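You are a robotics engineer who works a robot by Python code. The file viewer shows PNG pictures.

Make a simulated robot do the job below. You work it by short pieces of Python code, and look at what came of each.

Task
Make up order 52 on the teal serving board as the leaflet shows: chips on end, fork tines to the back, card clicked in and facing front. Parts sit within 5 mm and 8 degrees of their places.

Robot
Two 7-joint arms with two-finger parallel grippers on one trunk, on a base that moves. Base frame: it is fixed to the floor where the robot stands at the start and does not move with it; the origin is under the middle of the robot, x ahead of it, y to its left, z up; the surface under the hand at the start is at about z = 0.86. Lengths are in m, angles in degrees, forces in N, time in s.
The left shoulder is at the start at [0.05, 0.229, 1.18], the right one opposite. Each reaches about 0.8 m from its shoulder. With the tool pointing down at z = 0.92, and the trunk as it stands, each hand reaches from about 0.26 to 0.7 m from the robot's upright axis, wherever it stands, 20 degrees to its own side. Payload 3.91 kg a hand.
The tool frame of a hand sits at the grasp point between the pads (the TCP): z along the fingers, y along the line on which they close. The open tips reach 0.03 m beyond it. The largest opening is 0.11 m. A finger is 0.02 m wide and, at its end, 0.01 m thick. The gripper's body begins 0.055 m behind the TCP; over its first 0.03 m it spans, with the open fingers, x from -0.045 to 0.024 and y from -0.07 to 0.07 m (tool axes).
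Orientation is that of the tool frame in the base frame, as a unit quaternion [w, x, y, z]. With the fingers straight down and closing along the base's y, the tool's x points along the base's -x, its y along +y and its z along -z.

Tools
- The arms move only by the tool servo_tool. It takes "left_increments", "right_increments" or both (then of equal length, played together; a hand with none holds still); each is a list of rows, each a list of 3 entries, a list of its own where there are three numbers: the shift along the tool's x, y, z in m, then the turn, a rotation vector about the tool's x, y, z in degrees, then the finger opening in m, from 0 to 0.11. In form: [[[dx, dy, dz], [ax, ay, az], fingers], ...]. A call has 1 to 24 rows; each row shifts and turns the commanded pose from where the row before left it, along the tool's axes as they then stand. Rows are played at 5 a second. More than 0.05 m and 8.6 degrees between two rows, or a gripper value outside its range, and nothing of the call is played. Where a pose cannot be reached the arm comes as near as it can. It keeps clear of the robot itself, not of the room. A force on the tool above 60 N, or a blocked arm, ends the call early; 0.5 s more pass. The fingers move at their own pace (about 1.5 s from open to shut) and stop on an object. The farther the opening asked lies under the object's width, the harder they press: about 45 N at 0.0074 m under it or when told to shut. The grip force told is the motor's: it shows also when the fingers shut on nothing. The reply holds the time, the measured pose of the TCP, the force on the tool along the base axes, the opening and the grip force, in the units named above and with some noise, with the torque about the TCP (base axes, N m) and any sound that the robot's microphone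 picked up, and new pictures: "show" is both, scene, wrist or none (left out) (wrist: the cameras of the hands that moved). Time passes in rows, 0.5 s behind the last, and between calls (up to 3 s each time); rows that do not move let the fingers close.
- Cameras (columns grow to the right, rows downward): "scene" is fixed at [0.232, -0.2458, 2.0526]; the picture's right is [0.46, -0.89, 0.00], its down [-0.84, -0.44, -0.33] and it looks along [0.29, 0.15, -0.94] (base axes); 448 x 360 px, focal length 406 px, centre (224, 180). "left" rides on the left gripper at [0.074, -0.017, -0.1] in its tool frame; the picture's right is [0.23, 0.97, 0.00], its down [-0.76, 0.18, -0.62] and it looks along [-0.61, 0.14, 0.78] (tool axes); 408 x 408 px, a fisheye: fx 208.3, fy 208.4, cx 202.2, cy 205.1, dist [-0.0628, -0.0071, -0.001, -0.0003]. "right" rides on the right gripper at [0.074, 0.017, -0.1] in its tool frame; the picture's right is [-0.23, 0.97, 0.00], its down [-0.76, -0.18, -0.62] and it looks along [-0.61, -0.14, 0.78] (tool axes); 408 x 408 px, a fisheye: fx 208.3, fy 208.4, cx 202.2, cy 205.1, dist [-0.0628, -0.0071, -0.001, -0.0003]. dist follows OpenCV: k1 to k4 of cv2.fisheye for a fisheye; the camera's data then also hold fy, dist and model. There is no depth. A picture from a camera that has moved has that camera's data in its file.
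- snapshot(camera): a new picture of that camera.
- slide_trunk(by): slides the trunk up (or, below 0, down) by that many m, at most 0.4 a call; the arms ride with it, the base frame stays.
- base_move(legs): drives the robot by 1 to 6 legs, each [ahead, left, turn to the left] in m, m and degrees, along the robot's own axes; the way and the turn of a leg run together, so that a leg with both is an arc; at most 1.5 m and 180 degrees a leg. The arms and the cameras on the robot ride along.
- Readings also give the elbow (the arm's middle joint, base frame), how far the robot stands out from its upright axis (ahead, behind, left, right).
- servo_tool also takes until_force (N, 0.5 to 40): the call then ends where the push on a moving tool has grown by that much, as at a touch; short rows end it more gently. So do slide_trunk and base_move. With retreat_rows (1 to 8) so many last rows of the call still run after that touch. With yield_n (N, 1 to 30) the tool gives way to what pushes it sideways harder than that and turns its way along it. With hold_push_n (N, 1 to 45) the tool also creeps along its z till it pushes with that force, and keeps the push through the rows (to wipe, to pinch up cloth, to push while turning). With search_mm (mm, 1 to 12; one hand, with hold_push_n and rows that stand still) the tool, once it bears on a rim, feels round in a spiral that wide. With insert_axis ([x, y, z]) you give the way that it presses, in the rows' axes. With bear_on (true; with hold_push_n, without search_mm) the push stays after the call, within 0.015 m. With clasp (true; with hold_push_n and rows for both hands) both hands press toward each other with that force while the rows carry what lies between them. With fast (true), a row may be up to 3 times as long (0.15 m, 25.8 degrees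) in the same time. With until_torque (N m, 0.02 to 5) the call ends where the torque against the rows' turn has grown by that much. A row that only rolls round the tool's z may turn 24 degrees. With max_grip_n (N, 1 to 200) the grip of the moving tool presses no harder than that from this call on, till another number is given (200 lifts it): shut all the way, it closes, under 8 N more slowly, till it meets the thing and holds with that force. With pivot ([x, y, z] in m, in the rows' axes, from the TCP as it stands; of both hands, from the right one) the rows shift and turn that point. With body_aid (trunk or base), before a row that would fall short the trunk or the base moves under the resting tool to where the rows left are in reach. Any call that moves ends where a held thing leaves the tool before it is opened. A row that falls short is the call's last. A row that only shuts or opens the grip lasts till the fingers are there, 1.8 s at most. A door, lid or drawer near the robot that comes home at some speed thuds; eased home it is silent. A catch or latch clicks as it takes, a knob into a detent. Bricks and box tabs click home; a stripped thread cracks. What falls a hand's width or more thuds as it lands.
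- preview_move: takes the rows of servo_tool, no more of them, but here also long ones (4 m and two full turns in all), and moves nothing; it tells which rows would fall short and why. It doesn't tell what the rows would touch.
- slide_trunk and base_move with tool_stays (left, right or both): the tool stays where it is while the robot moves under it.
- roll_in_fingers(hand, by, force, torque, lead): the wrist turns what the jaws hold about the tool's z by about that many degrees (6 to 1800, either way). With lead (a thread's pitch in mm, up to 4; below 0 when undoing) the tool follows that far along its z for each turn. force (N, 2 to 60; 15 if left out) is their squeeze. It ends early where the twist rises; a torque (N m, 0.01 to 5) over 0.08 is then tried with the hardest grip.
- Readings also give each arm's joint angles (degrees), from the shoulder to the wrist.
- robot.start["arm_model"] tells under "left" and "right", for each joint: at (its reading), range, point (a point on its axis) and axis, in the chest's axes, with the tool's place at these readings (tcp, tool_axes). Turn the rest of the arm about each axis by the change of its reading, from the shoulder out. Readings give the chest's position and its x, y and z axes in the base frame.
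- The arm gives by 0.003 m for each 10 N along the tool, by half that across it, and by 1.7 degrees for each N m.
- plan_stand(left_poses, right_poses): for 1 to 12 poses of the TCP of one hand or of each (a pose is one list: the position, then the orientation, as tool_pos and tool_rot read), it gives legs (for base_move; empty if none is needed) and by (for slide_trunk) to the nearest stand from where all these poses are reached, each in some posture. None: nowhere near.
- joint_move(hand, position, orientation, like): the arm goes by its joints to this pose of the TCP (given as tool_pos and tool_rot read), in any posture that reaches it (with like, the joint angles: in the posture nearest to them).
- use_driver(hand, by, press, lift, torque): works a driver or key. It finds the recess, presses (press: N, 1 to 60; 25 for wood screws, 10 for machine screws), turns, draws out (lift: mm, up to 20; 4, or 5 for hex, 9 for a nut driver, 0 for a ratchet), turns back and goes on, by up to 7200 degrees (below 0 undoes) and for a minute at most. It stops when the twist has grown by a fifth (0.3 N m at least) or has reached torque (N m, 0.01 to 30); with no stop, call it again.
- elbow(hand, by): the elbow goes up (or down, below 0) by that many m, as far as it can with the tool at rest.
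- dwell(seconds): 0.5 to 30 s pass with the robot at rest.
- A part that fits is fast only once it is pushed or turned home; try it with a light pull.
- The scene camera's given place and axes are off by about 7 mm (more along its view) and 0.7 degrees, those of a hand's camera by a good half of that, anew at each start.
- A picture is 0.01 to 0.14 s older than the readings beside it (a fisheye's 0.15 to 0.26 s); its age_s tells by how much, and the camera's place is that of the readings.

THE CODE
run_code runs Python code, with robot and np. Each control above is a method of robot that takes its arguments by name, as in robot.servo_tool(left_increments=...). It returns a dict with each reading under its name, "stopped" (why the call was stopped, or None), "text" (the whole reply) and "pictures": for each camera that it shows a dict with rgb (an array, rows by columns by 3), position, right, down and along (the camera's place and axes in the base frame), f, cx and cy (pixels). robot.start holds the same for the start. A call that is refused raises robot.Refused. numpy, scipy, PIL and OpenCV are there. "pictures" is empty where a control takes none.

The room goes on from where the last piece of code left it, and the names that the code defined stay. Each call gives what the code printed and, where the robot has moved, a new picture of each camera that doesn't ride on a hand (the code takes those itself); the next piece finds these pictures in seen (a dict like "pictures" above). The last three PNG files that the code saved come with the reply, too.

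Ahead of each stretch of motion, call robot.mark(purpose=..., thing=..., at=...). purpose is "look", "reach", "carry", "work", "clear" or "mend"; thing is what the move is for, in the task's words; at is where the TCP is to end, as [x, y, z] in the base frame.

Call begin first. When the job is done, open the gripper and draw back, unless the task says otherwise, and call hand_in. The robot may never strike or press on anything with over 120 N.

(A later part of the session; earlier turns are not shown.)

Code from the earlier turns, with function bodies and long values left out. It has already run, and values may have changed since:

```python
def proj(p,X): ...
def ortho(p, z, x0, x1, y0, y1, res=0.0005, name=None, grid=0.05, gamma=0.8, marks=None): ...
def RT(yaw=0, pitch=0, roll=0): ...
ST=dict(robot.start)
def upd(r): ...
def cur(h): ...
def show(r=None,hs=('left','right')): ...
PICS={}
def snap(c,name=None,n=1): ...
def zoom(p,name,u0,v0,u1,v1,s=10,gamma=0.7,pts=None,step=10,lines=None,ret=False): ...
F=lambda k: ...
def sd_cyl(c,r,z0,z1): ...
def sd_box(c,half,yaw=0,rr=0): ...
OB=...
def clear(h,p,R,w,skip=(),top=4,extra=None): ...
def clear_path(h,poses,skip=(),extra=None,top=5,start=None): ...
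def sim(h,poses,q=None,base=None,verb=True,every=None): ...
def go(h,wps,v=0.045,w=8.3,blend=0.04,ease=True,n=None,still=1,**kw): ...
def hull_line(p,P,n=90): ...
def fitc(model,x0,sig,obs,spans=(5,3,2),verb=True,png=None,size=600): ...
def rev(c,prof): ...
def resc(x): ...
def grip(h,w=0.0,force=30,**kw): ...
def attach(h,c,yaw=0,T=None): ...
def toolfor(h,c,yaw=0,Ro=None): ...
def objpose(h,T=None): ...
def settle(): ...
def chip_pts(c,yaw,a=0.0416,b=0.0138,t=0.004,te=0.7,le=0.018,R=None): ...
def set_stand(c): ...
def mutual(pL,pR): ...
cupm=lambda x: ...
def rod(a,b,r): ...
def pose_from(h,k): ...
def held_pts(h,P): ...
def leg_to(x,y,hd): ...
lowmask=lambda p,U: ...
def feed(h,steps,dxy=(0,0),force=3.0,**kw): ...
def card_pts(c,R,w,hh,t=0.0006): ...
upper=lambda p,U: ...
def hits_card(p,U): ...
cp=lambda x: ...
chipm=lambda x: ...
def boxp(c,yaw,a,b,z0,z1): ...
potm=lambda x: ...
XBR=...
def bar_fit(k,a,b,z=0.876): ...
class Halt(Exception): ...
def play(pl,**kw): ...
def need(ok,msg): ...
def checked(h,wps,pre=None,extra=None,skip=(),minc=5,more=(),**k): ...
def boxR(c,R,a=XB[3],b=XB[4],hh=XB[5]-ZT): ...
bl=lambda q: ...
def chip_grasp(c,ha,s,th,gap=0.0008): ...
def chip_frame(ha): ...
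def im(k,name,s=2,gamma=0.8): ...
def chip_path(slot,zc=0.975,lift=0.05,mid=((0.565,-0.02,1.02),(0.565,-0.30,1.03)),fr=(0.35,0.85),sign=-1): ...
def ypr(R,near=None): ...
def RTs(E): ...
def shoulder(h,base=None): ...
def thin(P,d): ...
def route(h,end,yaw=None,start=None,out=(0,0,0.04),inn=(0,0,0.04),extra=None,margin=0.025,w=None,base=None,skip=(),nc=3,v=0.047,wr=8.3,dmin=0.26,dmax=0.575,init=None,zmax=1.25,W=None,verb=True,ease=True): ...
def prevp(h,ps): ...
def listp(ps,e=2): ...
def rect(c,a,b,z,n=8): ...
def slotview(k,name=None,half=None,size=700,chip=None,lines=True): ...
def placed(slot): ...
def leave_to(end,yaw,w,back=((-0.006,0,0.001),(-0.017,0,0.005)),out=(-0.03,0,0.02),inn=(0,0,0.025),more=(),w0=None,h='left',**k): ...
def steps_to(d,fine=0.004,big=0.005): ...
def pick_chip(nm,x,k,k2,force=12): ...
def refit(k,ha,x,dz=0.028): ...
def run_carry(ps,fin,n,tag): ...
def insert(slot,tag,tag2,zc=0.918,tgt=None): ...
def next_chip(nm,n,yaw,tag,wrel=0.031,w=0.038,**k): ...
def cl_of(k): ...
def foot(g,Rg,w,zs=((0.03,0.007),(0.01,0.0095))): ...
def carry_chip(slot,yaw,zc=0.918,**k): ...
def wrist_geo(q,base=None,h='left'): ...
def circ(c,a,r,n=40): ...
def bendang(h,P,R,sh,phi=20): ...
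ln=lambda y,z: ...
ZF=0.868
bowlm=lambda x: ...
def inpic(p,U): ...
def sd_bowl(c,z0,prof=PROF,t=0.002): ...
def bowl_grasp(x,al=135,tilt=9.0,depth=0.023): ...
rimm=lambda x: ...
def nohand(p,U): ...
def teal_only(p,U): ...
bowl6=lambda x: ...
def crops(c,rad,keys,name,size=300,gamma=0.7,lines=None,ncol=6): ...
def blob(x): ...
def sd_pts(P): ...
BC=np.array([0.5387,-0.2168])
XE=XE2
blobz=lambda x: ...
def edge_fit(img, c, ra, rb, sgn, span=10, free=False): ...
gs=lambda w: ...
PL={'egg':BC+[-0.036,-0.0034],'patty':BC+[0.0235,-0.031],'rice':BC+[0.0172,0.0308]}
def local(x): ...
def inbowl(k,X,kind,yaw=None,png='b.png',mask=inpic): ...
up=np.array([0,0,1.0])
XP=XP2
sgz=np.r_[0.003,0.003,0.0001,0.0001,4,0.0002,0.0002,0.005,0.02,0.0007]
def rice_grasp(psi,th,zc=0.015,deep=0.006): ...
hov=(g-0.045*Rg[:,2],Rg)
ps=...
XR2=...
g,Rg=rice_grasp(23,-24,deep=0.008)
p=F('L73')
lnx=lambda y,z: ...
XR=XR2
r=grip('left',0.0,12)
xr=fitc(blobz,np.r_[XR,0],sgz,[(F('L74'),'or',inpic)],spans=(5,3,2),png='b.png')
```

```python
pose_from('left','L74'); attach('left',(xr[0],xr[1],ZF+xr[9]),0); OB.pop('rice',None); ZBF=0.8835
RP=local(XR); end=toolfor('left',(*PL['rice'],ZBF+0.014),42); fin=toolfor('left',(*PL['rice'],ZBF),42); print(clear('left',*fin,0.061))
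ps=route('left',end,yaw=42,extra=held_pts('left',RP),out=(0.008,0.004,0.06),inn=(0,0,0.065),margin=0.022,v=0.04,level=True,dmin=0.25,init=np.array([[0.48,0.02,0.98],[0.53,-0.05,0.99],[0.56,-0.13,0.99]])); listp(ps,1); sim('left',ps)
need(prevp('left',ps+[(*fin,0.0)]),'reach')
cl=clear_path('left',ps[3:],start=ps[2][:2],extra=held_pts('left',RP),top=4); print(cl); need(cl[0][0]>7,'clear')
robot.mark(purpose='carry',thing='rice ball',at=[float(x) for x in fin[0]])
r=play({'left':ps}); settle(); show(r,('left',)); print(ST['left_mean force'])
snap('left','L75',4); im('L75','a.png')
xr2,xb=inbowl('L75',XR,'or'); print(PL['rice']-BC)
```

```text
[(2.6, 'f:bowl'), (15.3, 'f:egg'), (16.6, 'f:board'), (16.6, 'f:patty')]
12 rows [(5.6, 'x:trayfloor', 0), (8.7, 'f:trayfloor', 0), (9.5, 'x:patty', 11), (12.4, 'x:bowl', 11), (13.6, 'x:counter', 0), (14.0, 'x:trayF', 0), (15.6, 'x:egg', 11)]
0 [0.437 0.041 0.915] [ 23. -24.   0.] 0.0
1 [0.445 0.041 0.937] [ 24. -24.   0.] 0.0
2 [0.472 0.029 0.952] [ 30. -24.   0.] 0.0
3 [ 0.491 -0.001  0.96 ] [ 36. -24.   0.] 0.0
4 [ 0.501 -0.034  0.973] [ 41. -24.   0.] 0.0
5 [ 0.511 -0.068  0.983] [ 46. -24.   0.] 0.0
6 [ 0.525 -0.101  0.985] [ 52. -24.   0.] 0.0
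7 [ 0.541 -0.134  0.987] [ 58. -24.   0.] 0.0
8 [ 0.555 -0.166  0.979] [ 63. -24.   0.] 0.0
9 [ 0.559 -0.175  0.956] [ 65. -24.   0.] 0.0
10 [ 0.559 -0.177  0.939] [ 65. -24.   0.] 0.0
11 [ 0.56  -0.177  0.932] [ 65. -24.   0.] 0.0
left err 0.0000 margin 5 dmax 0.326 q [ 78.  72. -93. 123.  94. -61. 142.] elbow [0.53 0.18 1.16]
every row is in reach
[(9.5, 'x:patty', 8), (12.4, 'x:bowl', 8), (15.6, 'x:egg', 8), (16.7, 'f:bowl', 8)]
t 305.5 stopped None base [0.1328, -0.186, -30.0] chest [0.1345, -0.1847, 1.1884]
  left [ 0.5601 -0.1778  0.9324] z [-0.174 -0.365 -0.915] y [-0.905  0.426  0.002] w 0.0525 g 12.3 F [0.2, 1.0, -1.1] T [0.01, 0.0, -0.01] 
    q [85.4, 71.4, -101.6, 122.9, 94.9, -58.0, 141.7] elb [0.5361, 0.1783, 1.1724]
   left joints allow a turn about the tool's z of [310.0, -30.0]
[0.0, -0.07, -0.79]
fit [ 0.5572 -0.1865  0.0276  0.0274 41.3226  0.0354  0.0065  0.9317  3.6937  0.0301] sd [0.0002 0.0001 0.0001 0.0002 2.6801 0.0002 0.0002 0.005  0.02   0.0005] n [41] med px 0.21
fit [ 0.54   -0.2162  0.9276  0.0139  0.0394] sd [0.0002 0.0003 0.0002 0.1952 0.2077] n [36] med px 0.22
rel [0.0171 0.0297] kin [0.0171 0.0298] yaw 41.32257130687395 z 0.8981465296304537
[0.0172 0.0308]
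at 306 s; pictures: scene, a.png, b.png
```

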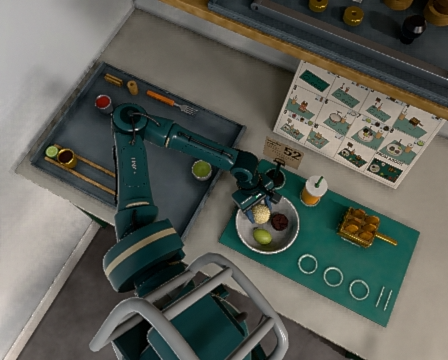

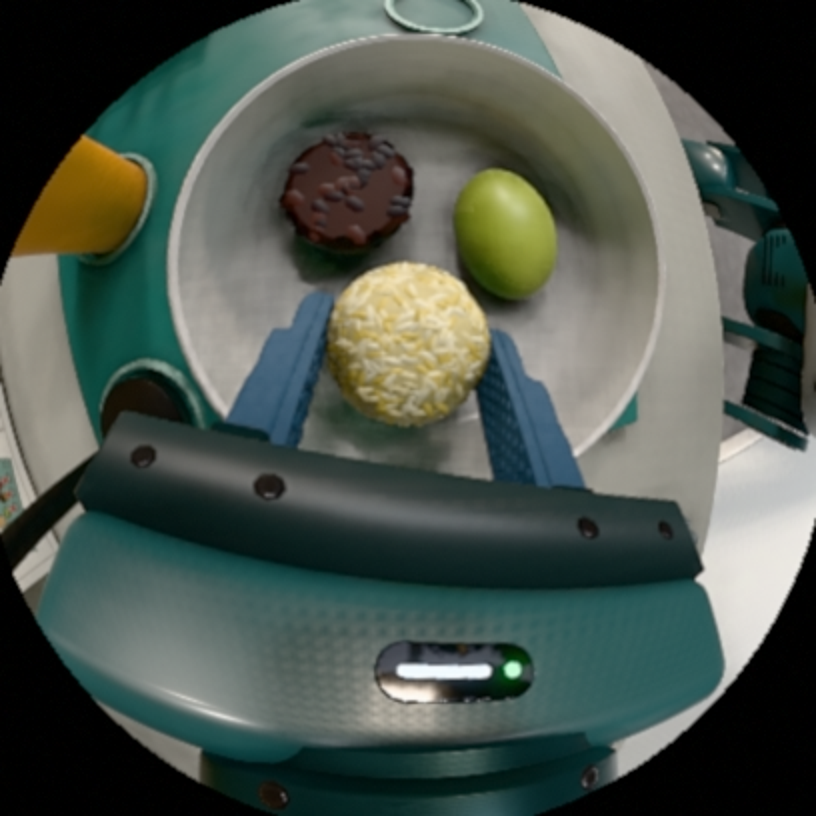

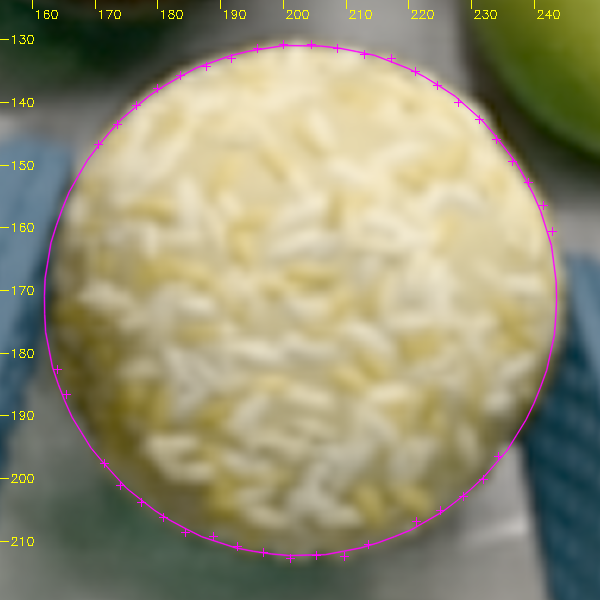

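```python
pose_from('left','L75'); z0=cur('left')[0][2]
r=feed('left',[3.5,3.5,2.5,2,1.2,1,1,1,1,1,1],dxy=(-0.0001,0.0009),force=2.0); show(None,('left',)); print('sank',z0-cur('left')[0][2])
snap('left','L76',4); xr2,xb=inbowl('L76',XR,'or'); pose_from('left','L76'); p=F('L76')
xe=fitc(blobz,np.r_[PL['egg'],XE[2],0.0202,91,XE[5:9],ZBF-ZF],np.r_[0.003,0.003,0.0002,0.0002,4,0.0002,0.0002,0.005,0.02,0.0005],[(p,'gr',inpic)],spans=(4,3,2)); print('egg',xe[:2]-xb[:2],xe[4])
xp=fitc(blobz,np.r_[PL['patty'],XP[2:9],ZBF-ZF],sgz,[(p,'dark',inpic)],spans=(4,3,2),png='b.png'); print('patty',xp[:2]-xb[:2])
crops((0.447,0.490,0.875),0.06,[k for k in PICS if k[0] in'LR'],'a.png')
```

```text
t 308.0 stopped stopped in row 10 (left hand): the force on the tool changed by as much as was asked; the commanded pose now lies on the row's line, as far along as the tool got base [0.1328, -0.186, -30.0] chest [0.1344, -0.1847, 1.1884]
  left [ 0.5589 -0.1768  0.9181] z [-0.171 -0.366 -0.915] y [-0.905  0.424 -0.001] w 0.0525 g 12.3 F [0.7, 0.0, -0.2] T [0.01, -0.01, -0.02] 
    q [83.5, 71.0, -102.3, 122.2, 93.3, -56.1, 141.3] elb [0.5374, 0.1784, 1.1699]
sank 0.014808039851901711
fit [ 0.5557 -0.186   0.0276  0.0274 41.5436  0.0354  0.0065  0.9317  3.6946  0.0155] sd [0.0001 0.0001 0.0001 0.0002 2.654  0.0002 0.0002 0.005  0.02   0.0006] n [44] med px 0.21
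fit [ 0.5391 -0.2167  0.927  -0.0528  0.0557] sd [0.0003 0.0003 0.0001 0.2146 0.2172] n [31] med px 0.25
rel [0.0166 0.0307] kin [0.0165 0.0306] yaw 41.5436495395338 z 0.8834809576932157
fit [ 0.5038 -0.22    0.0283  0.0207 89.4372  0.0238  0.0064  0.9722  2.1206  0.0154] sd [0.0003 0.0001 0.0002 0.0002 0.9806 0.0002 0.0002 0.005  0.02   0.0005] n [60] med px 0.25
egg [-0.0354 -0.0033] 89.43717288290028
fit [ 0.5626 -0.248   0.0248  0.0249 10.8794  0.0211  0.0181  0.9222  2.944   0.0128] sd [0.0002 0.0003 0.0001 0.0001 3.9753 0.0002 0.0002 0.005  0.02   0.0009] n [44] med px 0.46
patty [ 0.0235 -0.0313]
at 308 s; pictures: scene, b.png, a.png
```

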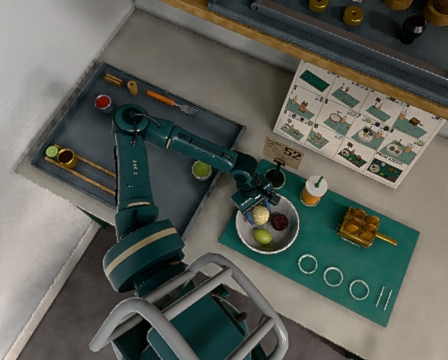

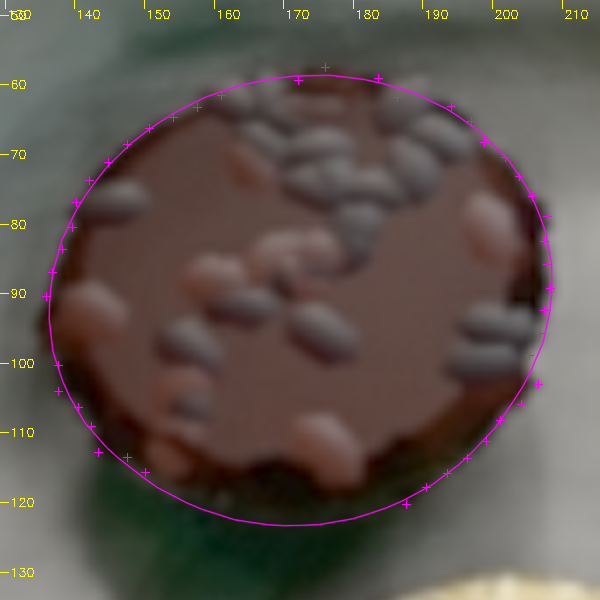

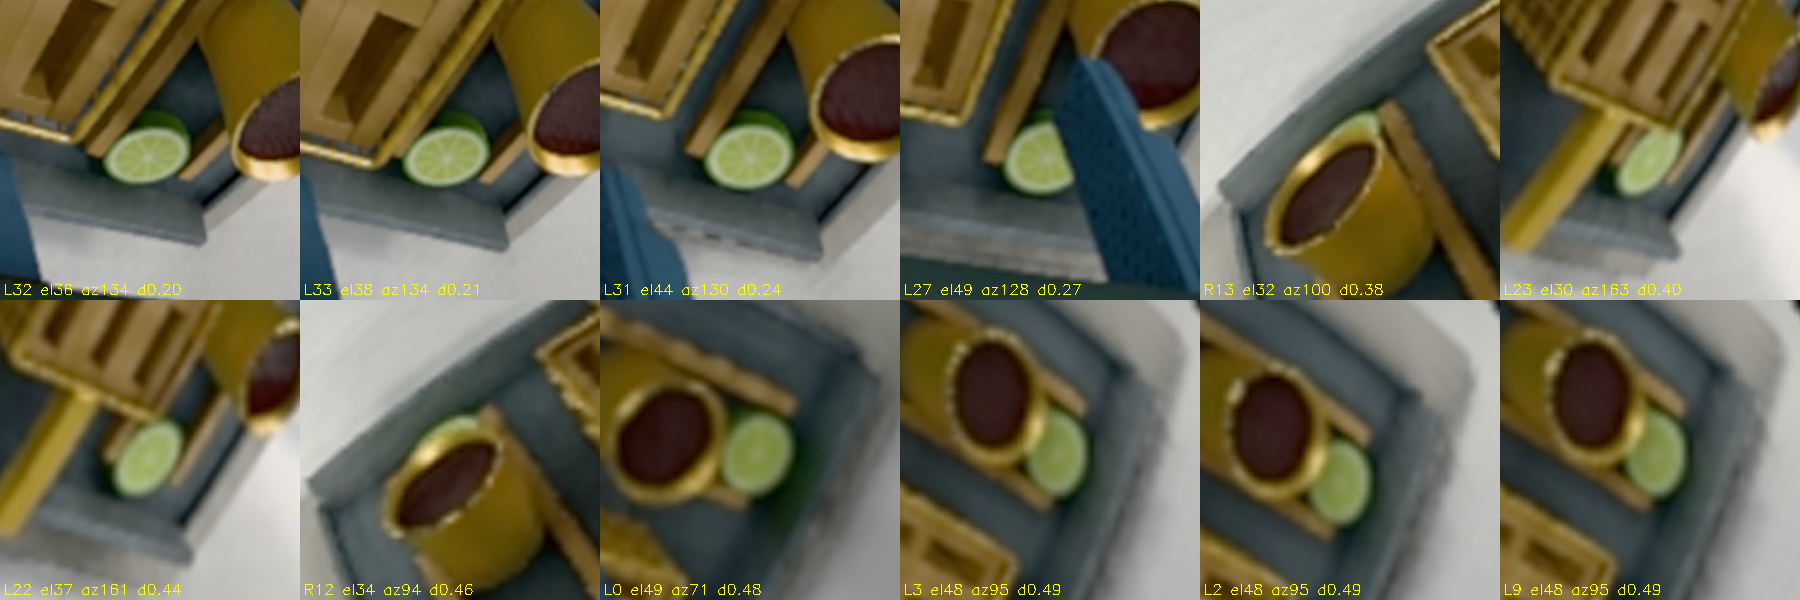

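```python
limem=lambda x:rev(x,[(x[4],x[5]),(x[2],x[3]-0.001),(x[2],x[3])])
limetop=lambda x:rev(x,[(x[2],x[3]-0.0001),(x[2],x[3])])
XL=fitc(limetop,[0.447,0.490,0.017,0.88],[0.003,0.003,0.002,0.004],[(F(k),(0,1,0),inpic) for k in('L31','L32','L61','L0','S73','L22')],spans=(3,2,2),png='a.png',size=320)
print(cl_of('rail1'),cl_of('rail2'),XBR)
p=F('L31'); uv=proj(p,[0.447,0.49,0.875]); zoom(p,'b.png',uv[0]-45,uv[1]-50,uv[0]+50,uv[1]+35,10,0.6,lines=[proj(p,rect((0.421,0.35),0.005,0.15,0.872,30)),proj(p,rect((0.471,0.35),0.005,0.15,0.872,30)),hull_line(p,rev(XL,[(0.018,ZF),(0.018,XL[3])]))])
p=F('L41'); zoom(p,'c.png',190,0,340,120,7,0.6,lines=[proj(p,rect((0.421,0.35),0.005,0.15,0.872,30)),proj(p,rect((0.471,0.35),0.005,0.15,0.872,30))])
```

```text
fit [0.4464 0.4929 0.0184 0.8767] sd [0.0002 0.0002 0.0001 0.0002] n [60, 60, 31, 60, 51, 60] med px 0.18
[('R', array([[1., 0., 0.],
       [0., 1., 0.],
       [0., 0., 1.]])), ('c', array([0.421, 0.355, 0.861])), ('half', array([0.005, 0.147, 0.011])), ('rr', np.int64(0))] [('R', array([[1., 0., 0.],
       [0., 1., 0.],
       [0., 0., 1.]])), ('c', array([0.471, 0.355, 0.861])), ('half', array([0.005, 0.147, 0.011])), ('rr', np.int64(0))] [0.4449 0.4204 0.0188 0.0271 0.9141]
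at 308 s; pictures: a.png, b.png, c.png
```

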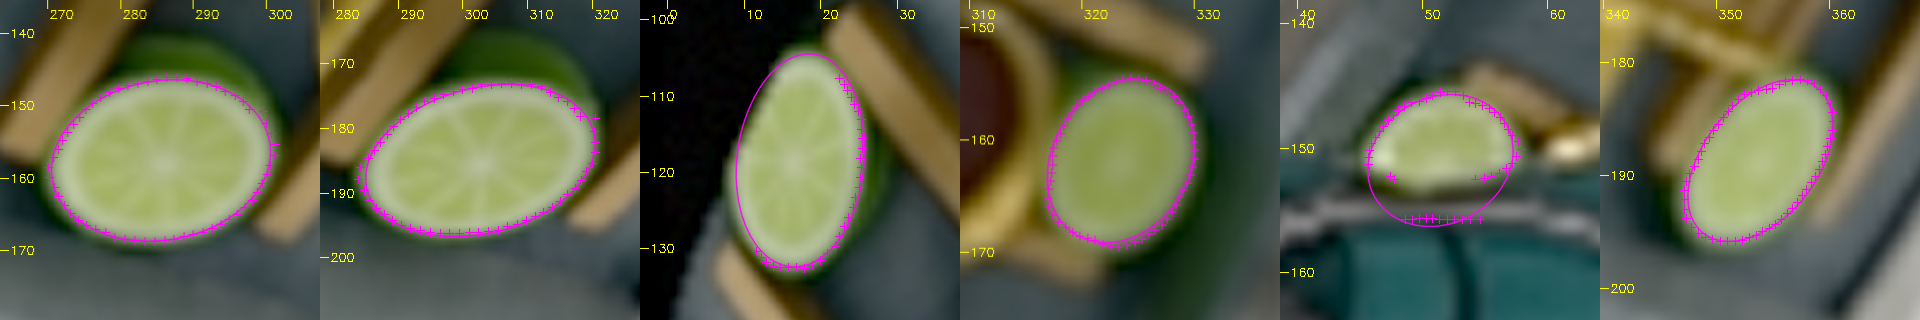

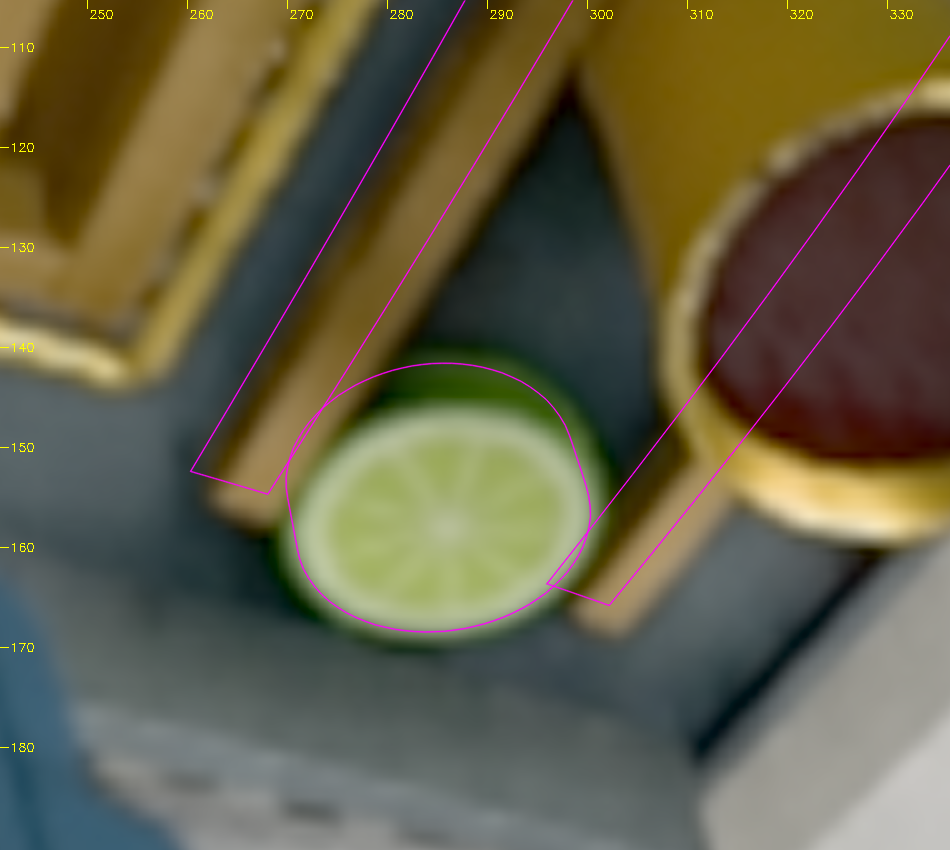

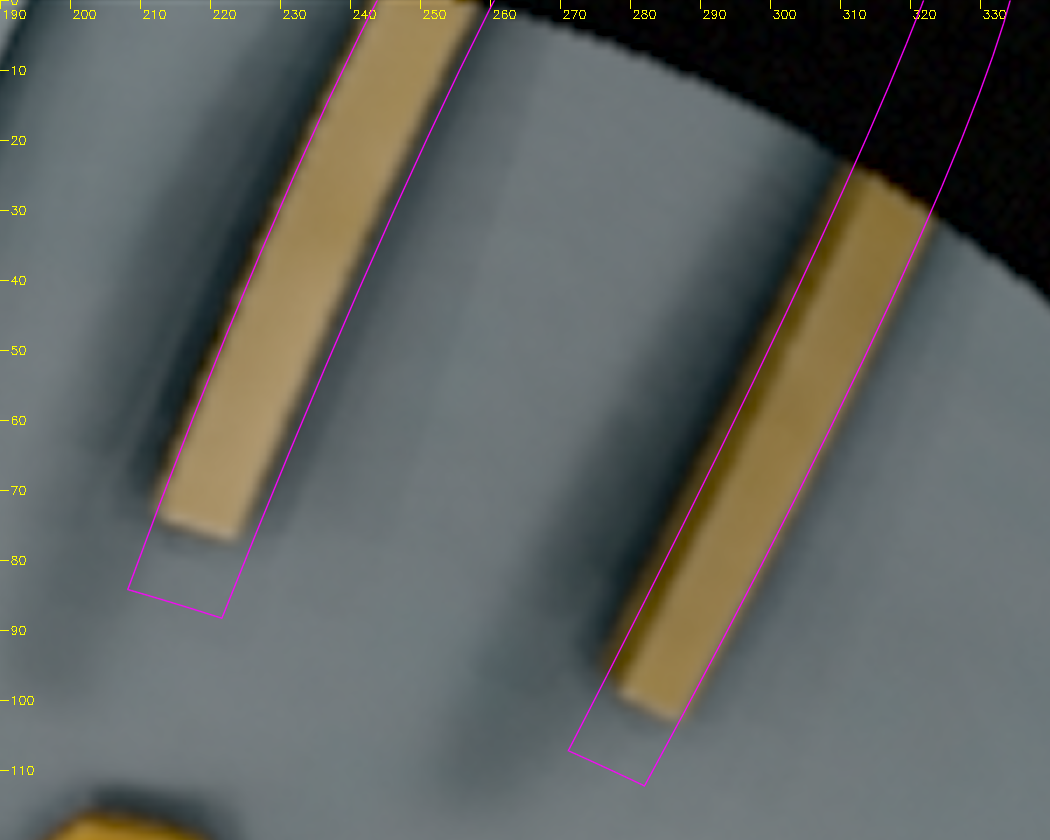

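```python
OB['rice']=sd_cyl(PL['rice'],0.028,ZBF,ZBF+0.036)
OB['rail1']=sd_box((0.421,0.355,0.865),(0.0042,0.147,0.011)); OB['rail2']=sd_box((0.471,0.355,0.865),(0.0042,0.147,0.011)); OB['lime']=sd_cyl(XL[:2],0.02,0.866,0.877)
Rg=RT(0,0); g=np.r_[XL[0],XL[1]-0.0065,0.899]; hov=(np.r_[XL[0],XL[1]-0.002,0.952],Rg); print(clear('left',*hov,0.022),clear('left',g,Rg,0.045,skip=('lime','trayfloor','counter')))
z=cur('left')[1][:,2]
ps=leave_to(hov,-65,0.022,back=(-0.008*z,-0.026*z),w0=0.061,out=-0.04*z,inn=(0,-0.01,0.025),more=[(g,Rg,0.022)],margin=0.028,W=0.061,dmin=0.255,init=np.array([[0.56,-0.02,0.99],[0.54,0.15,0.99],[0.49,0.33,0.99]])); sim('left',ps)
for i in(2,3,4): ps[i]=(ps[i][0],ps[i][1],0.061)
listp(ps,2); cl=clear_path('left',ps[3:],start=ps[2][:2]); print(cl); need(len(ps)<=24 and cl[0][0]>7,'long')
robot.mark(purpose='clear',thing='rice ball',at=[float(x) for x in ps[1][0]])
r=grip('left',0.061,12); print(r.get('heard'),ST['left_wrist_force'])
robot.mark(purpose='reach',thing='lime slice',at=[float(x) for x in g])
r=play({'left':ps}); settle(); show(r,('left',))
snap('left','L77',5); snap('right','R77',3); snap('scene','S77',4); im('L77','a.png')
p=F('L77'); print(p['T'][0],p['position'])
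ortho(p,0.877,0.39,0.5,0.39,0.55,0.00015,'b.png',grid=0.01,gamma=0.55)
```

```text
[(17.1, 'b:wall'), (25.8, 'f:brass'), (33.4, 'f:trayL'), (45.0, 'f:lime')] [(2.4, 'f:brass'), (3.1, 'f:trayL'), (10.4, 'f:rail2'), (11.2, 'f:rail1')]
19 rows [(-4.4, 'f:rice', 0), (17.1, 'b:wall', 18), (20.8, 'f:bowl', 0), (21.3, 'f:brass', 17), (26.9, 'b:card', 0), (33.4, 'f:trayL', 18), (35.2, 'f:patty', 0)]
every row is in reach
left err 0.0000 margin 4 dmax 0.527 q [  84.  135. -101.   68.  100.  -77.  -39.] elbow [0.23 0.29 1.21]
0 [ 0.561 -0.174  0.925] [ 65. -24.   0.] 0.061
2 [ 0.564 -0.163  0.957] [ 64. -24.  -0.] 0.061
4 [ 0.52  -0.136  0.999] [ 53. -22.  -2.] 0.061
6 [ 0.506 -0.048  1.   ] [ 43. -19.  -2.] 0.022
8 [0.506 0.041 0.994] [ 37. -16.  -2.] 0.022
10 [0.504 0.13  0.988] [ 31. -13.  -2.] 0.022
12 [0.49  0.218 0.985] [ 23. -10.  -2.] 0.022
14 [0.471 0.305 0.983] [15. -6. -2.] 0.022
16 [0.457 0.393 0.98 ] [ 7. -3. -1.] 0.022
18 [0.448 0.468 0.968] [ 1. -1. -0.] 0.022
20 [0.446 0.491 0.952] [ 0. -0.  0.] 0.022
[(14.0, 'f:rice', 0), (15.6, 'f:bowl', 0), (17.1, 'b:wall', 17), (21.3, 'f:brass', 16), (33.0, 'b:card', 0)]
None [-0.3, 0.3, 0.1]
t 313.6 stopped None base [0.1328, -0.186, -30.0] chest [0.1349, -0.1848, 1.1793]
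  left [0.4464 0.4908 0.9502] z [-0.002 -0.004 -1.   ] y [-0.002  1.    -0.004] w 0.0226 g 0.1 F [-0.8, 0.4, 0.4] T [-0.03, 0.03, 0.0] 
    q [96.2, 136.6, -95.3, 68.1, 86.4, -87.5, -38.3] elb [0.2205, 0.2906, 1.1534]
   left joints allow a turn about the tool's z of [130.0, -210.0]
[0.447  0.4912 0.9499] [0.3784 0.4747 1.0506]
at 314 s; pictures: scene, a.png, b.png
```

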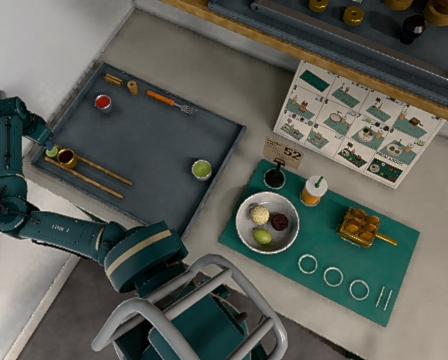

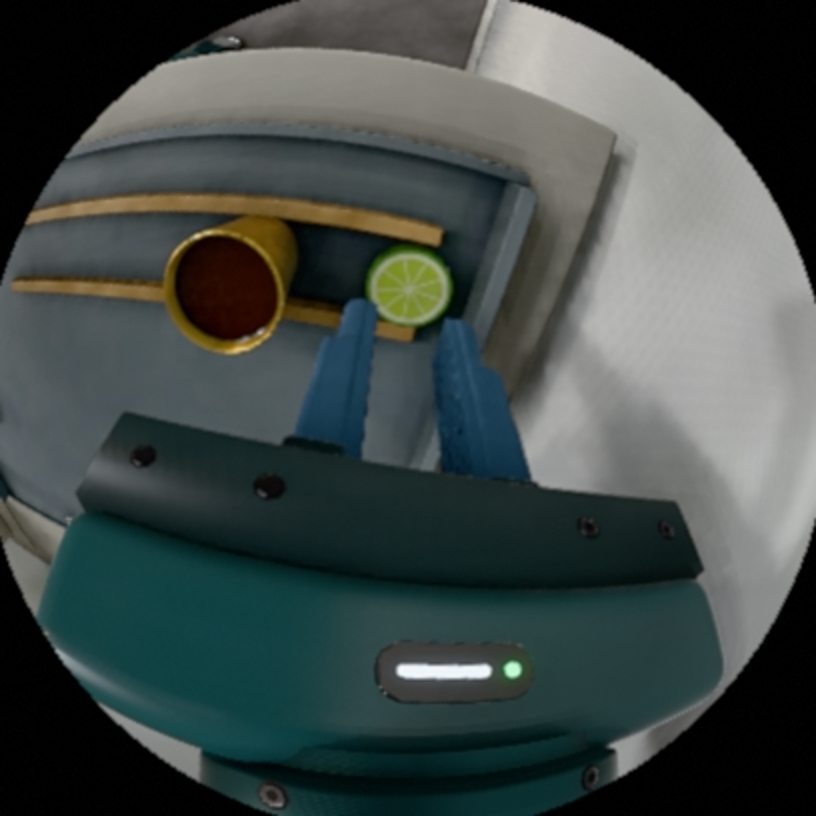

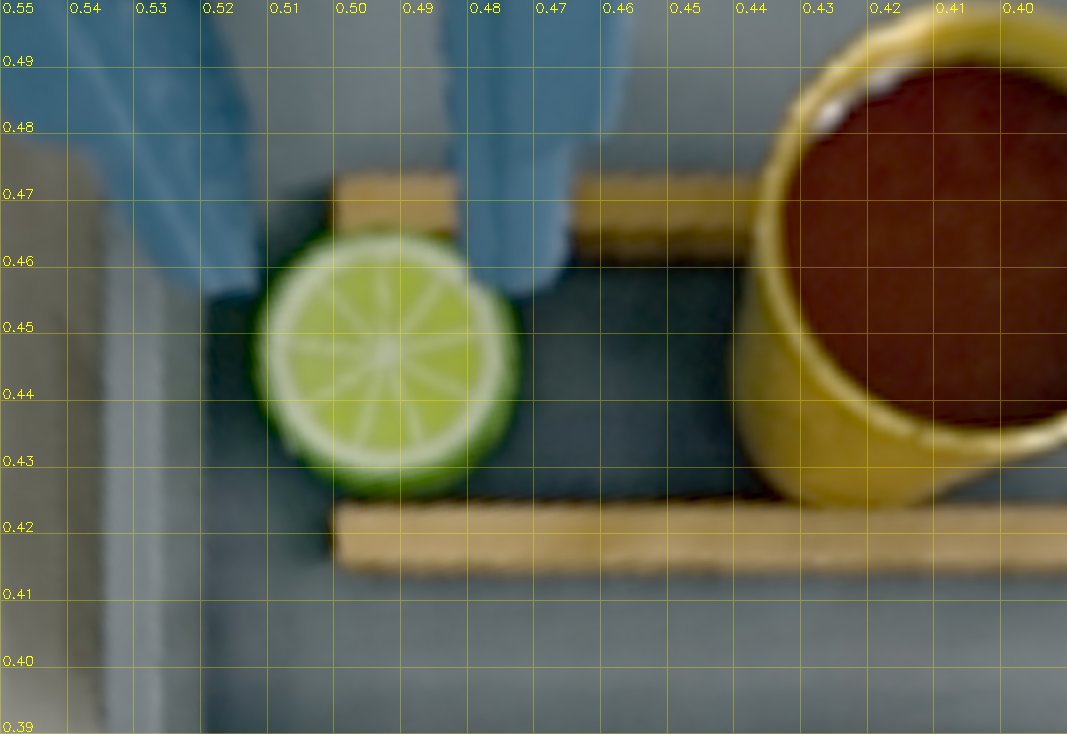

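```python
p=F('L77')
XBR2=fitc(lambda x:rev(x,[(x[2],ZF),(x[3],x[4]),(x[3],x[4]-0.002)]),XBR,[0.002,0.002,0.001,0.001,0.001],[(p,'or',inpic),(F('L61'),'or',inpic),(F('L31'),'or',inpic)],spans=(4,3,2),png='c.png',size=400)
pose_from('left','L77'); p0,R0=cur('left')
robot.mark(purpose='work',thing='lime slice',at=[0.4468,0.4862,0.907])
r=feed('left',[5,5,5,5,5,5,4,3,2,1.5,1,1,1,1,1,1],dxy=(0.4468-p0[0],0.4922-p0[1]),force=2.0); show(None,('left',))
need(bool(r['stopped']) and 0.903<cur('left')[0][2]<0.911,'no touch where expected')
R=cur('left')[1]; d=R.T@np.array([0,-0.002,0])
r=upd(robot.servo_tool(left_increments=[[[0,0,0],[0,0,0],0.022]]+[[[float(x) for x in d],[0,0,0],0.022]]*3,hold_push_n=2.5)); show(r,('left',))
snap('left','L78',4); im('L78','a.png'); p=F('L78'); print(p['T'][0])
ortho(p,0.877,0.40,0.49,0.43,0.55,0.00015,'b.png',grid=0.01,gamma=0.55)
```

```text
fit [0.4454 0.4192 0.0192 0.0259 0.9173] sd [0.0002 0.0001 0.0002 0.0001 0.0003] n [54, 45, 51] med px 0.46
t 317.2 stopped stopped in row 15 (left hand): the force on the tool changed by as much as was asked; the commanded pose now lies on the row's line, as far along as the tool got base [0.1328, -0.186, -30.0] chest [0.1349, -0.1848, 1.1793]
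  left [0.4458 0.4918 0.9069] z [-0.002 -0.004 -1.   ] y [-0.002  1.    -0.004] w 0.0226 g 0.1 F [-0.4, 0.2, 0.6] T [0.0, 0.0, -0.02] 
    q [100.7, 136.1, -102.0, 65.8, 84.9, -82.8, -39.2] elb [0.2277, 0.293, 1.1362]
t 318.4 stopped None base [0.1328, -0.186, -30.0] chest [0.1348, -0.185, 1.1793]
  left [0.4461 0.4871 0.9078] z [ 0.  0. -1.] y [-0.004  1.     0.   ] w 0.0224 g 0.5 F [-0.5, 1.0, 2.8] T [0.01, 0.01, -0.05] 
    q [100.5, 137.0, -102.1, 68.0, 84.7, -82.7, -37.8] elb [0.2241, 0.2884, 1.1374]
   left joints allow a turn about the tool's z of [130.0, -210.0]
[0.4472 0.4864 0.9072]
at 318 s; pictures: scene, c.png, a.png, b.png
```

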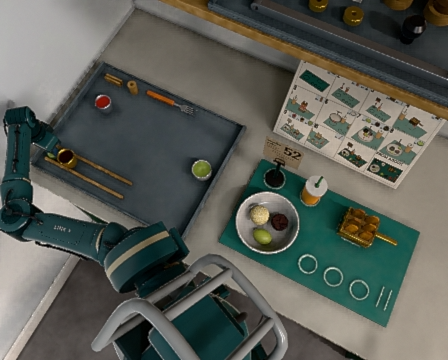

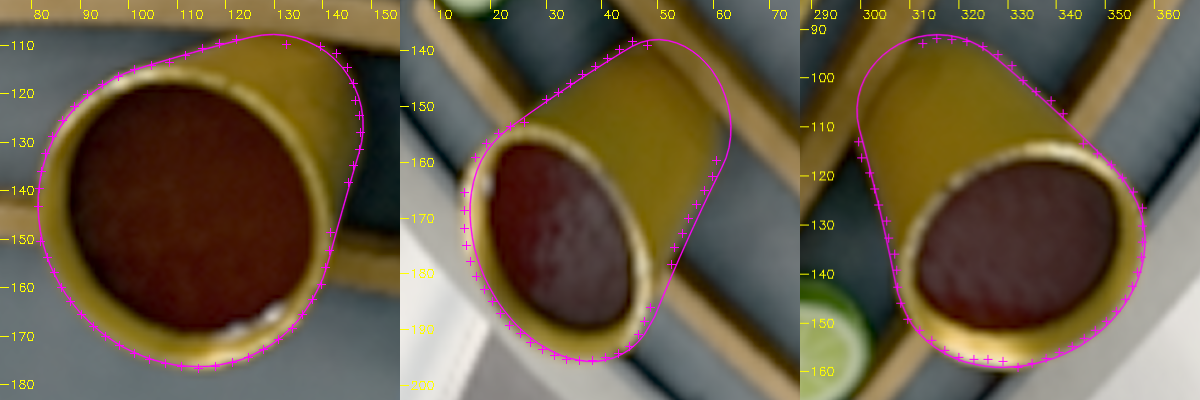

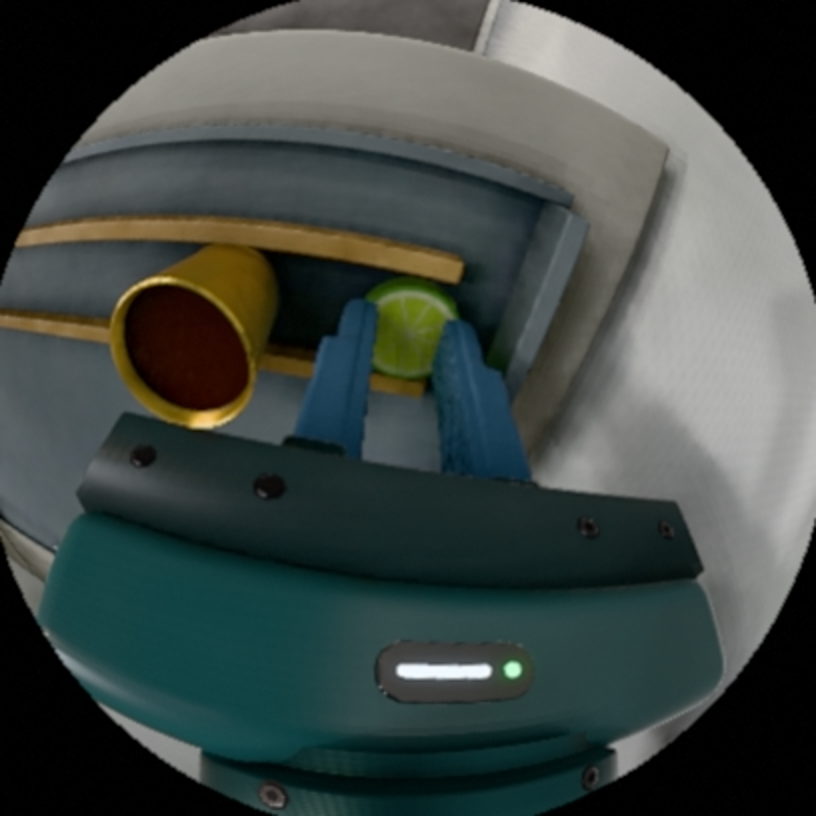

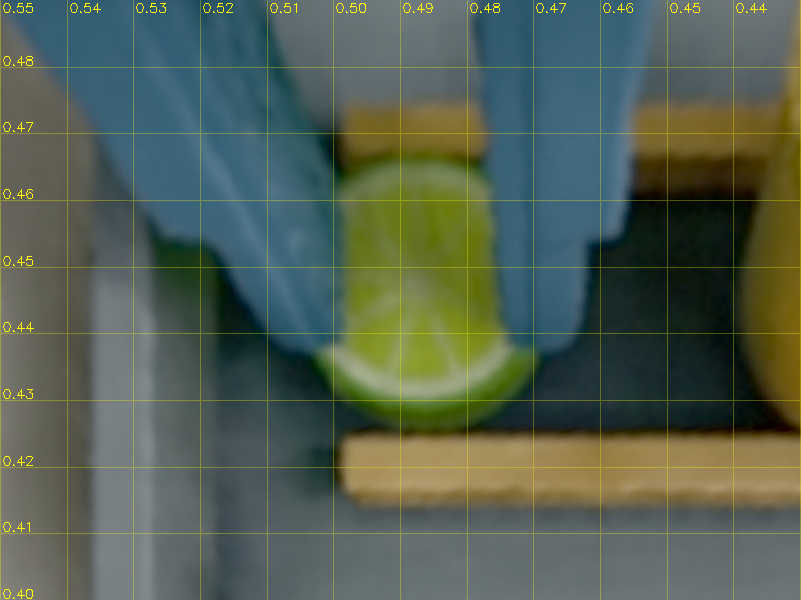

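```python
pose_from('left','L78'); p0,R0=cur('left')
robot.mark(purpose='reach',thing='lime slice',at=[0.4476,0.4872,0.8995])
q0=np.array([0.4476,0.4872,p0[2]+0.003])
r=play({'left':[(q0,R0,0.022),(q0,R0,0.0445)]}); print(cur('left')[0],ST['left_width'],ST['left_wrist_force'])
snap('left','L79',3); p=F('L79'); pose_from('left','L79')
xl=fitc(limetop,[0.448,0.487,0.0178,0.877],[0.003,0.003,0.0005,0.0005],[(p,(0,1,0),inpic)],spans=(3,2,2),png='b.png',size=500); t=p['T'][0]; print('rel',xl[:2]-t[:2],t)
need(abs(xl[1]-t[1])<0.002,'centre')
st=np.array([3,3,2,1.5,1]); r=feed('left',st*(t[2]-0.8995)*1000/st.sum(),dxy=(np.clip(xl[0]-t[0],-0.001,0.001),0),force=2.0); show(None,('left',))
need(cur('left')[0][2]<0.9015,'height')
r=grip('left',0.0,12); settle(); show(None,('left',)); print(ST['left_mean force'])
snap('left','L80',4); im('L80','a.png'); p=F('L80')
xl=fitc(limetop,xl,[0.003,0.003,0.0005,0.0005],[(p,(0,1,0),inpic)],spans=(3,2,2),png='c.png',size=500); print(p['T'][0])
```

```text
[0.4471 0.4868 0.9096] 0.0444 [0.1, 0.7, 0.1]
fit [0.4476 0.4869 0.018  0.877 ] sd [0.0003 0.0001 0.0001 0.0005] n [57] med px 0.22
rel [0.0002 0.0001] [0.4474 0.4867 0.9092]
t 320.5 stopped None base [0.1328, -0.186, -30.0] chest [0.1349, -0.1848, 1.1793]
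  left [0.4475 0.4863 0.9003] z [ 0.    -0.002 -1.   ] y [-0.004  1.    -0.002] w 0.0444 g 0.1 F [0.2, 0.4, 0.6] T [0.0, 0.0, -0.02] 
    q [101.3, 136.6, -103.2, 67.3, 84.5, -82.0, -38.0] elb [0.2251, 0.2877, 1.1349]
t 322.1 stopped None base [0.1328, -0.186, -30.0] chest [0.1349, -0.1848, 1.1793]
  left [0.4475 0.4864 0.9   ] z [ 0.    -0.002 -1.   ] y [-0.004  1.    -0.002] w 0.0359 g 10.3 F [-0.5, 0.1, -0.5] T [0.0, 0.0, -0.01] 
    q [101.3, 136.6, -103.2, 67.3, 84.5, -81.9, -38.1] elb [0.2251, 0.2877, 1.1349]
[0.02, -0.16, 0.0]
fit [0.447  0.4862 0.0175 0.877 ] sd [0.0003 0.0001 0.0001 0.0005] n [50] med px 0.22
[0.4477 0.4864 0.8992]
at 322 s; pictures: scene, b.png, a.png, c.png
```

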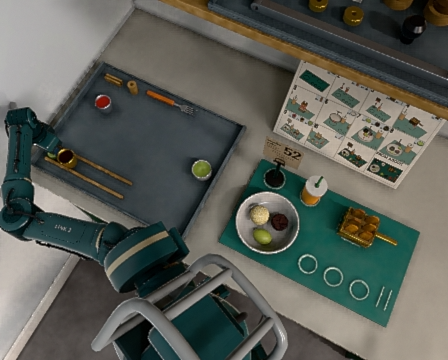

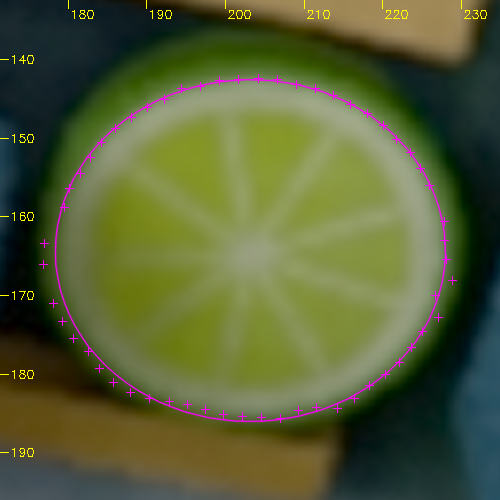

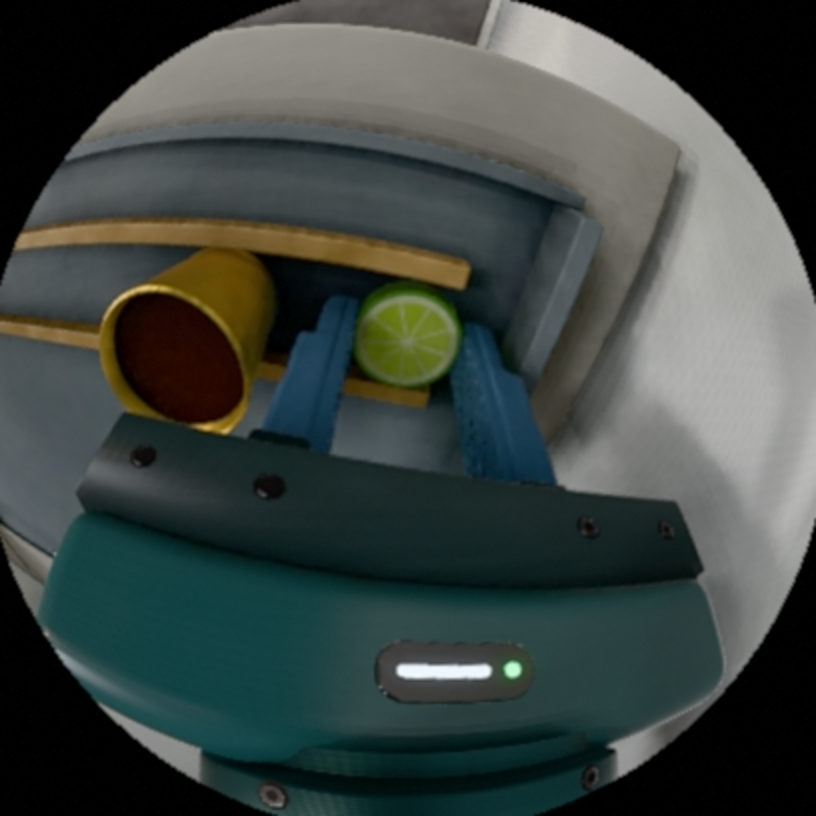

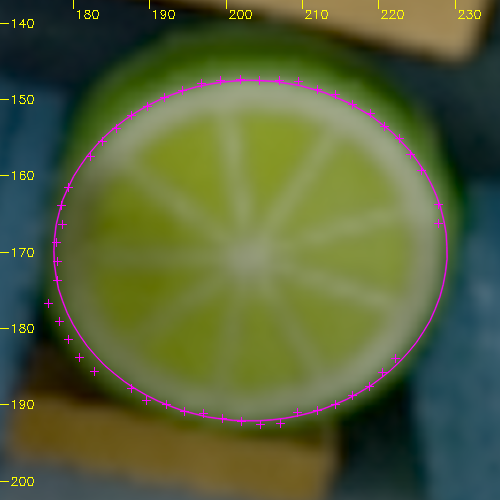

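```python
pose_from('left','L80'); attach('left',(xl[0],xl[1],ZF),0); OB.pop('lime',None); OB['brass']=sd_cyl(XBR2[:2],0.0265,0.866,0.9175)
LP=rev([0,0],[(0.0195,0),(0.0195,0.009),(0.01,0)])[::3]; ZPT=ZBF+0.019
end=toolfor('left',(*PL['patty'],ZPT+0.014),-52); fin=toolfor('left',(*PL['patty'],ZPT),-52); print(clear('left',*fin,0.044))
p0,R0=cur('left'); pre=[(p0+[0,0,0.008],R0,0.0),(p0+[0,-0.001,0.028],R0,0.0),(p0+[0.002,-0.003,0.055],R0,0.0)]
ps=pre+route('left',end,yaw=-52,start=pre[-1][:2],extra=held_pts('left',LP),out=(0.01,-0.012,0.03),inn=(0,0,0.045),margin=0.025,v=0.046,level=True,init=np.array([[0.5,0.3,0.99],[0.56,0.08,0.99],[0.565,-0.12,0.99]]))[1:]; listp(ps,2); sim('left',ps)
need(prevp('left',ps+[(*fin,0.0)]),'reach'); need(len(ps)<=24,'long')
cl=clear_path('left',ps[3:],start=ps[2][:2],extra=held_pts('left',LP),top=4); print(cl); need(cl[0][0]>7,'clear')
robot.mark(purpose='carry',thing='lime slice',at=[float(x) for x in fin[0]])
r=play({'left':ps}); settle(); show(r,('left',))
snap('left','L81',4); im('L81','a.png'); p=F('L81'); c,Q=objpose('left',p['T'])
xl2=fitc(limetop,[c[0],c[1],0.0176,c[2]+0.009],[0.003,0.003,0.0003,0.0005],[(p,(0,1,-0.5),inpic)],spans=(3,2,2),png='b.png',size=500)
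xb=fitc(bowl6,np.r_[BC,0.928,0,0],np.array([0.003,0.003,0.0006,0.2,0.2]),[(p,'R',inpic)],spans=(4,3,2)); print('rel',xl2[:2]-xb[:2],c[:2]-xb[:2],c)
xr=fitc(blobz,np.r_[PL['rice'],XR[2:9],ZBF-ZF],sgz,[(p,'or',inpic)],spans=(4,3,2)); print('rice',xr[:2]-xb[:2])
```

```text
[(-1.9, 'f:patty'), (15.2, 'f:rice'), (19.3, 'f:bowl'), (25.8, 'f:egg')]
20 rows [(11.0, 'x:patty', 19), (12.2, 'f:patty', 19), (14.8, 'x:rice', 19), (18.6, 'x:brass', 0), (21.4, 'f:rice', 19), (25.1, 'x:bowl', 19), (26.7, 'b:wall', 0)]
0 [0.448 0.486 0.907] [ 0. -0. -0.] 0.0
2 [0.45  0.483 0.954] [ 0. -0. -0.] 0.0
4 [0.476 0.416 1.006] [-6. -0. -0.] 0.0
6 [0.498 0.328 1.022] [-13.  -0.  -0.] 0.0
8 [0.516 0.238 1.02 ] [-19.  -0.  -0.] 0.0
10 [0.531 0.148 1.013] [-24.  -0.  -0.] 0.0
12 [0.544 0.058 1.011] [-29.  -0.  -0.] 0.0
14 [ 0.555 -0.034  1.014] [-34.  -0.  -0.] 0.0
16 [ 0.562 -0.125  1.013] [-40.  -0.  -0.] 0.0
18 [ 0.563 -0.214  0.995] [-48.  -0.  -0.] 0.0
20 [ 0.563 -0.247  0.957] [-52.  -0.  -0.] 0.0
21 [ 0.563 -0.248  0.948] [-52.  -0.  -0.] 0.0
left err 0.0000 margin 6 dmax 0.528 q [ 78.  45. -84. 115.  82. -91.  48.] elbow [0.59 0.05 1.13]
every row is in reach
[(11.0, 'x:patty', 18), (12.2, 'f:patty', 18), (14.8, 'x:rice', 18), (18.8, 'x:brass', 0)]
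t 327.4 stopped None base [0.1328, -0.186, -30.0] chest [0.1358, -0.1863, 1.1788]
  left [ 0.5616 -0.2464  0.9483] z [-0.002 -0.004 -1.   ] y [ 0.786  0.618 -0.004] w 0.0359 g 10.2 F [1.0, -0.9, 0.1] T [-0.03, -0.01, -0.01] 
    q [83.4, 45.2, -89.8, 115.4, 84.0, -87.6, 48.4] elb [0.5928, 0.0475, 1.1514]
   left joints allow a turn about the tool's z of [220.0, -120.0]
fit [ 0.5601 -0.2477  0.0178  0.926 ] sd [0.0003 0.0002 0.0001 0.0005] n [33] med px 0.17
fit [ 0.539  -0.2163  0.9276  0.0357 -0.0581] sd [0.0002 0.0003 0.0001 0.2005 0.208 ] n [39] med px 0.19
rel [ 0.0212 -0.0314] [ 0.0217 -0.0308] [ 0.5606 -0.2471  0.917 ]
fit [ 0.5556 -0.1853  0.0276  0.0278 -0.5443  0.0354  0.0065  0.9317  3.6932  0.0143] sd [0.0003 0.0002 0.0001 0.0002 2.6342 0.0002 0.0002 0.005  0.02   0.0009] n [58] med px 0.19
rice [0.0166 0.031 ]
at 327 s; pictures: scene, a.png, b.png
```

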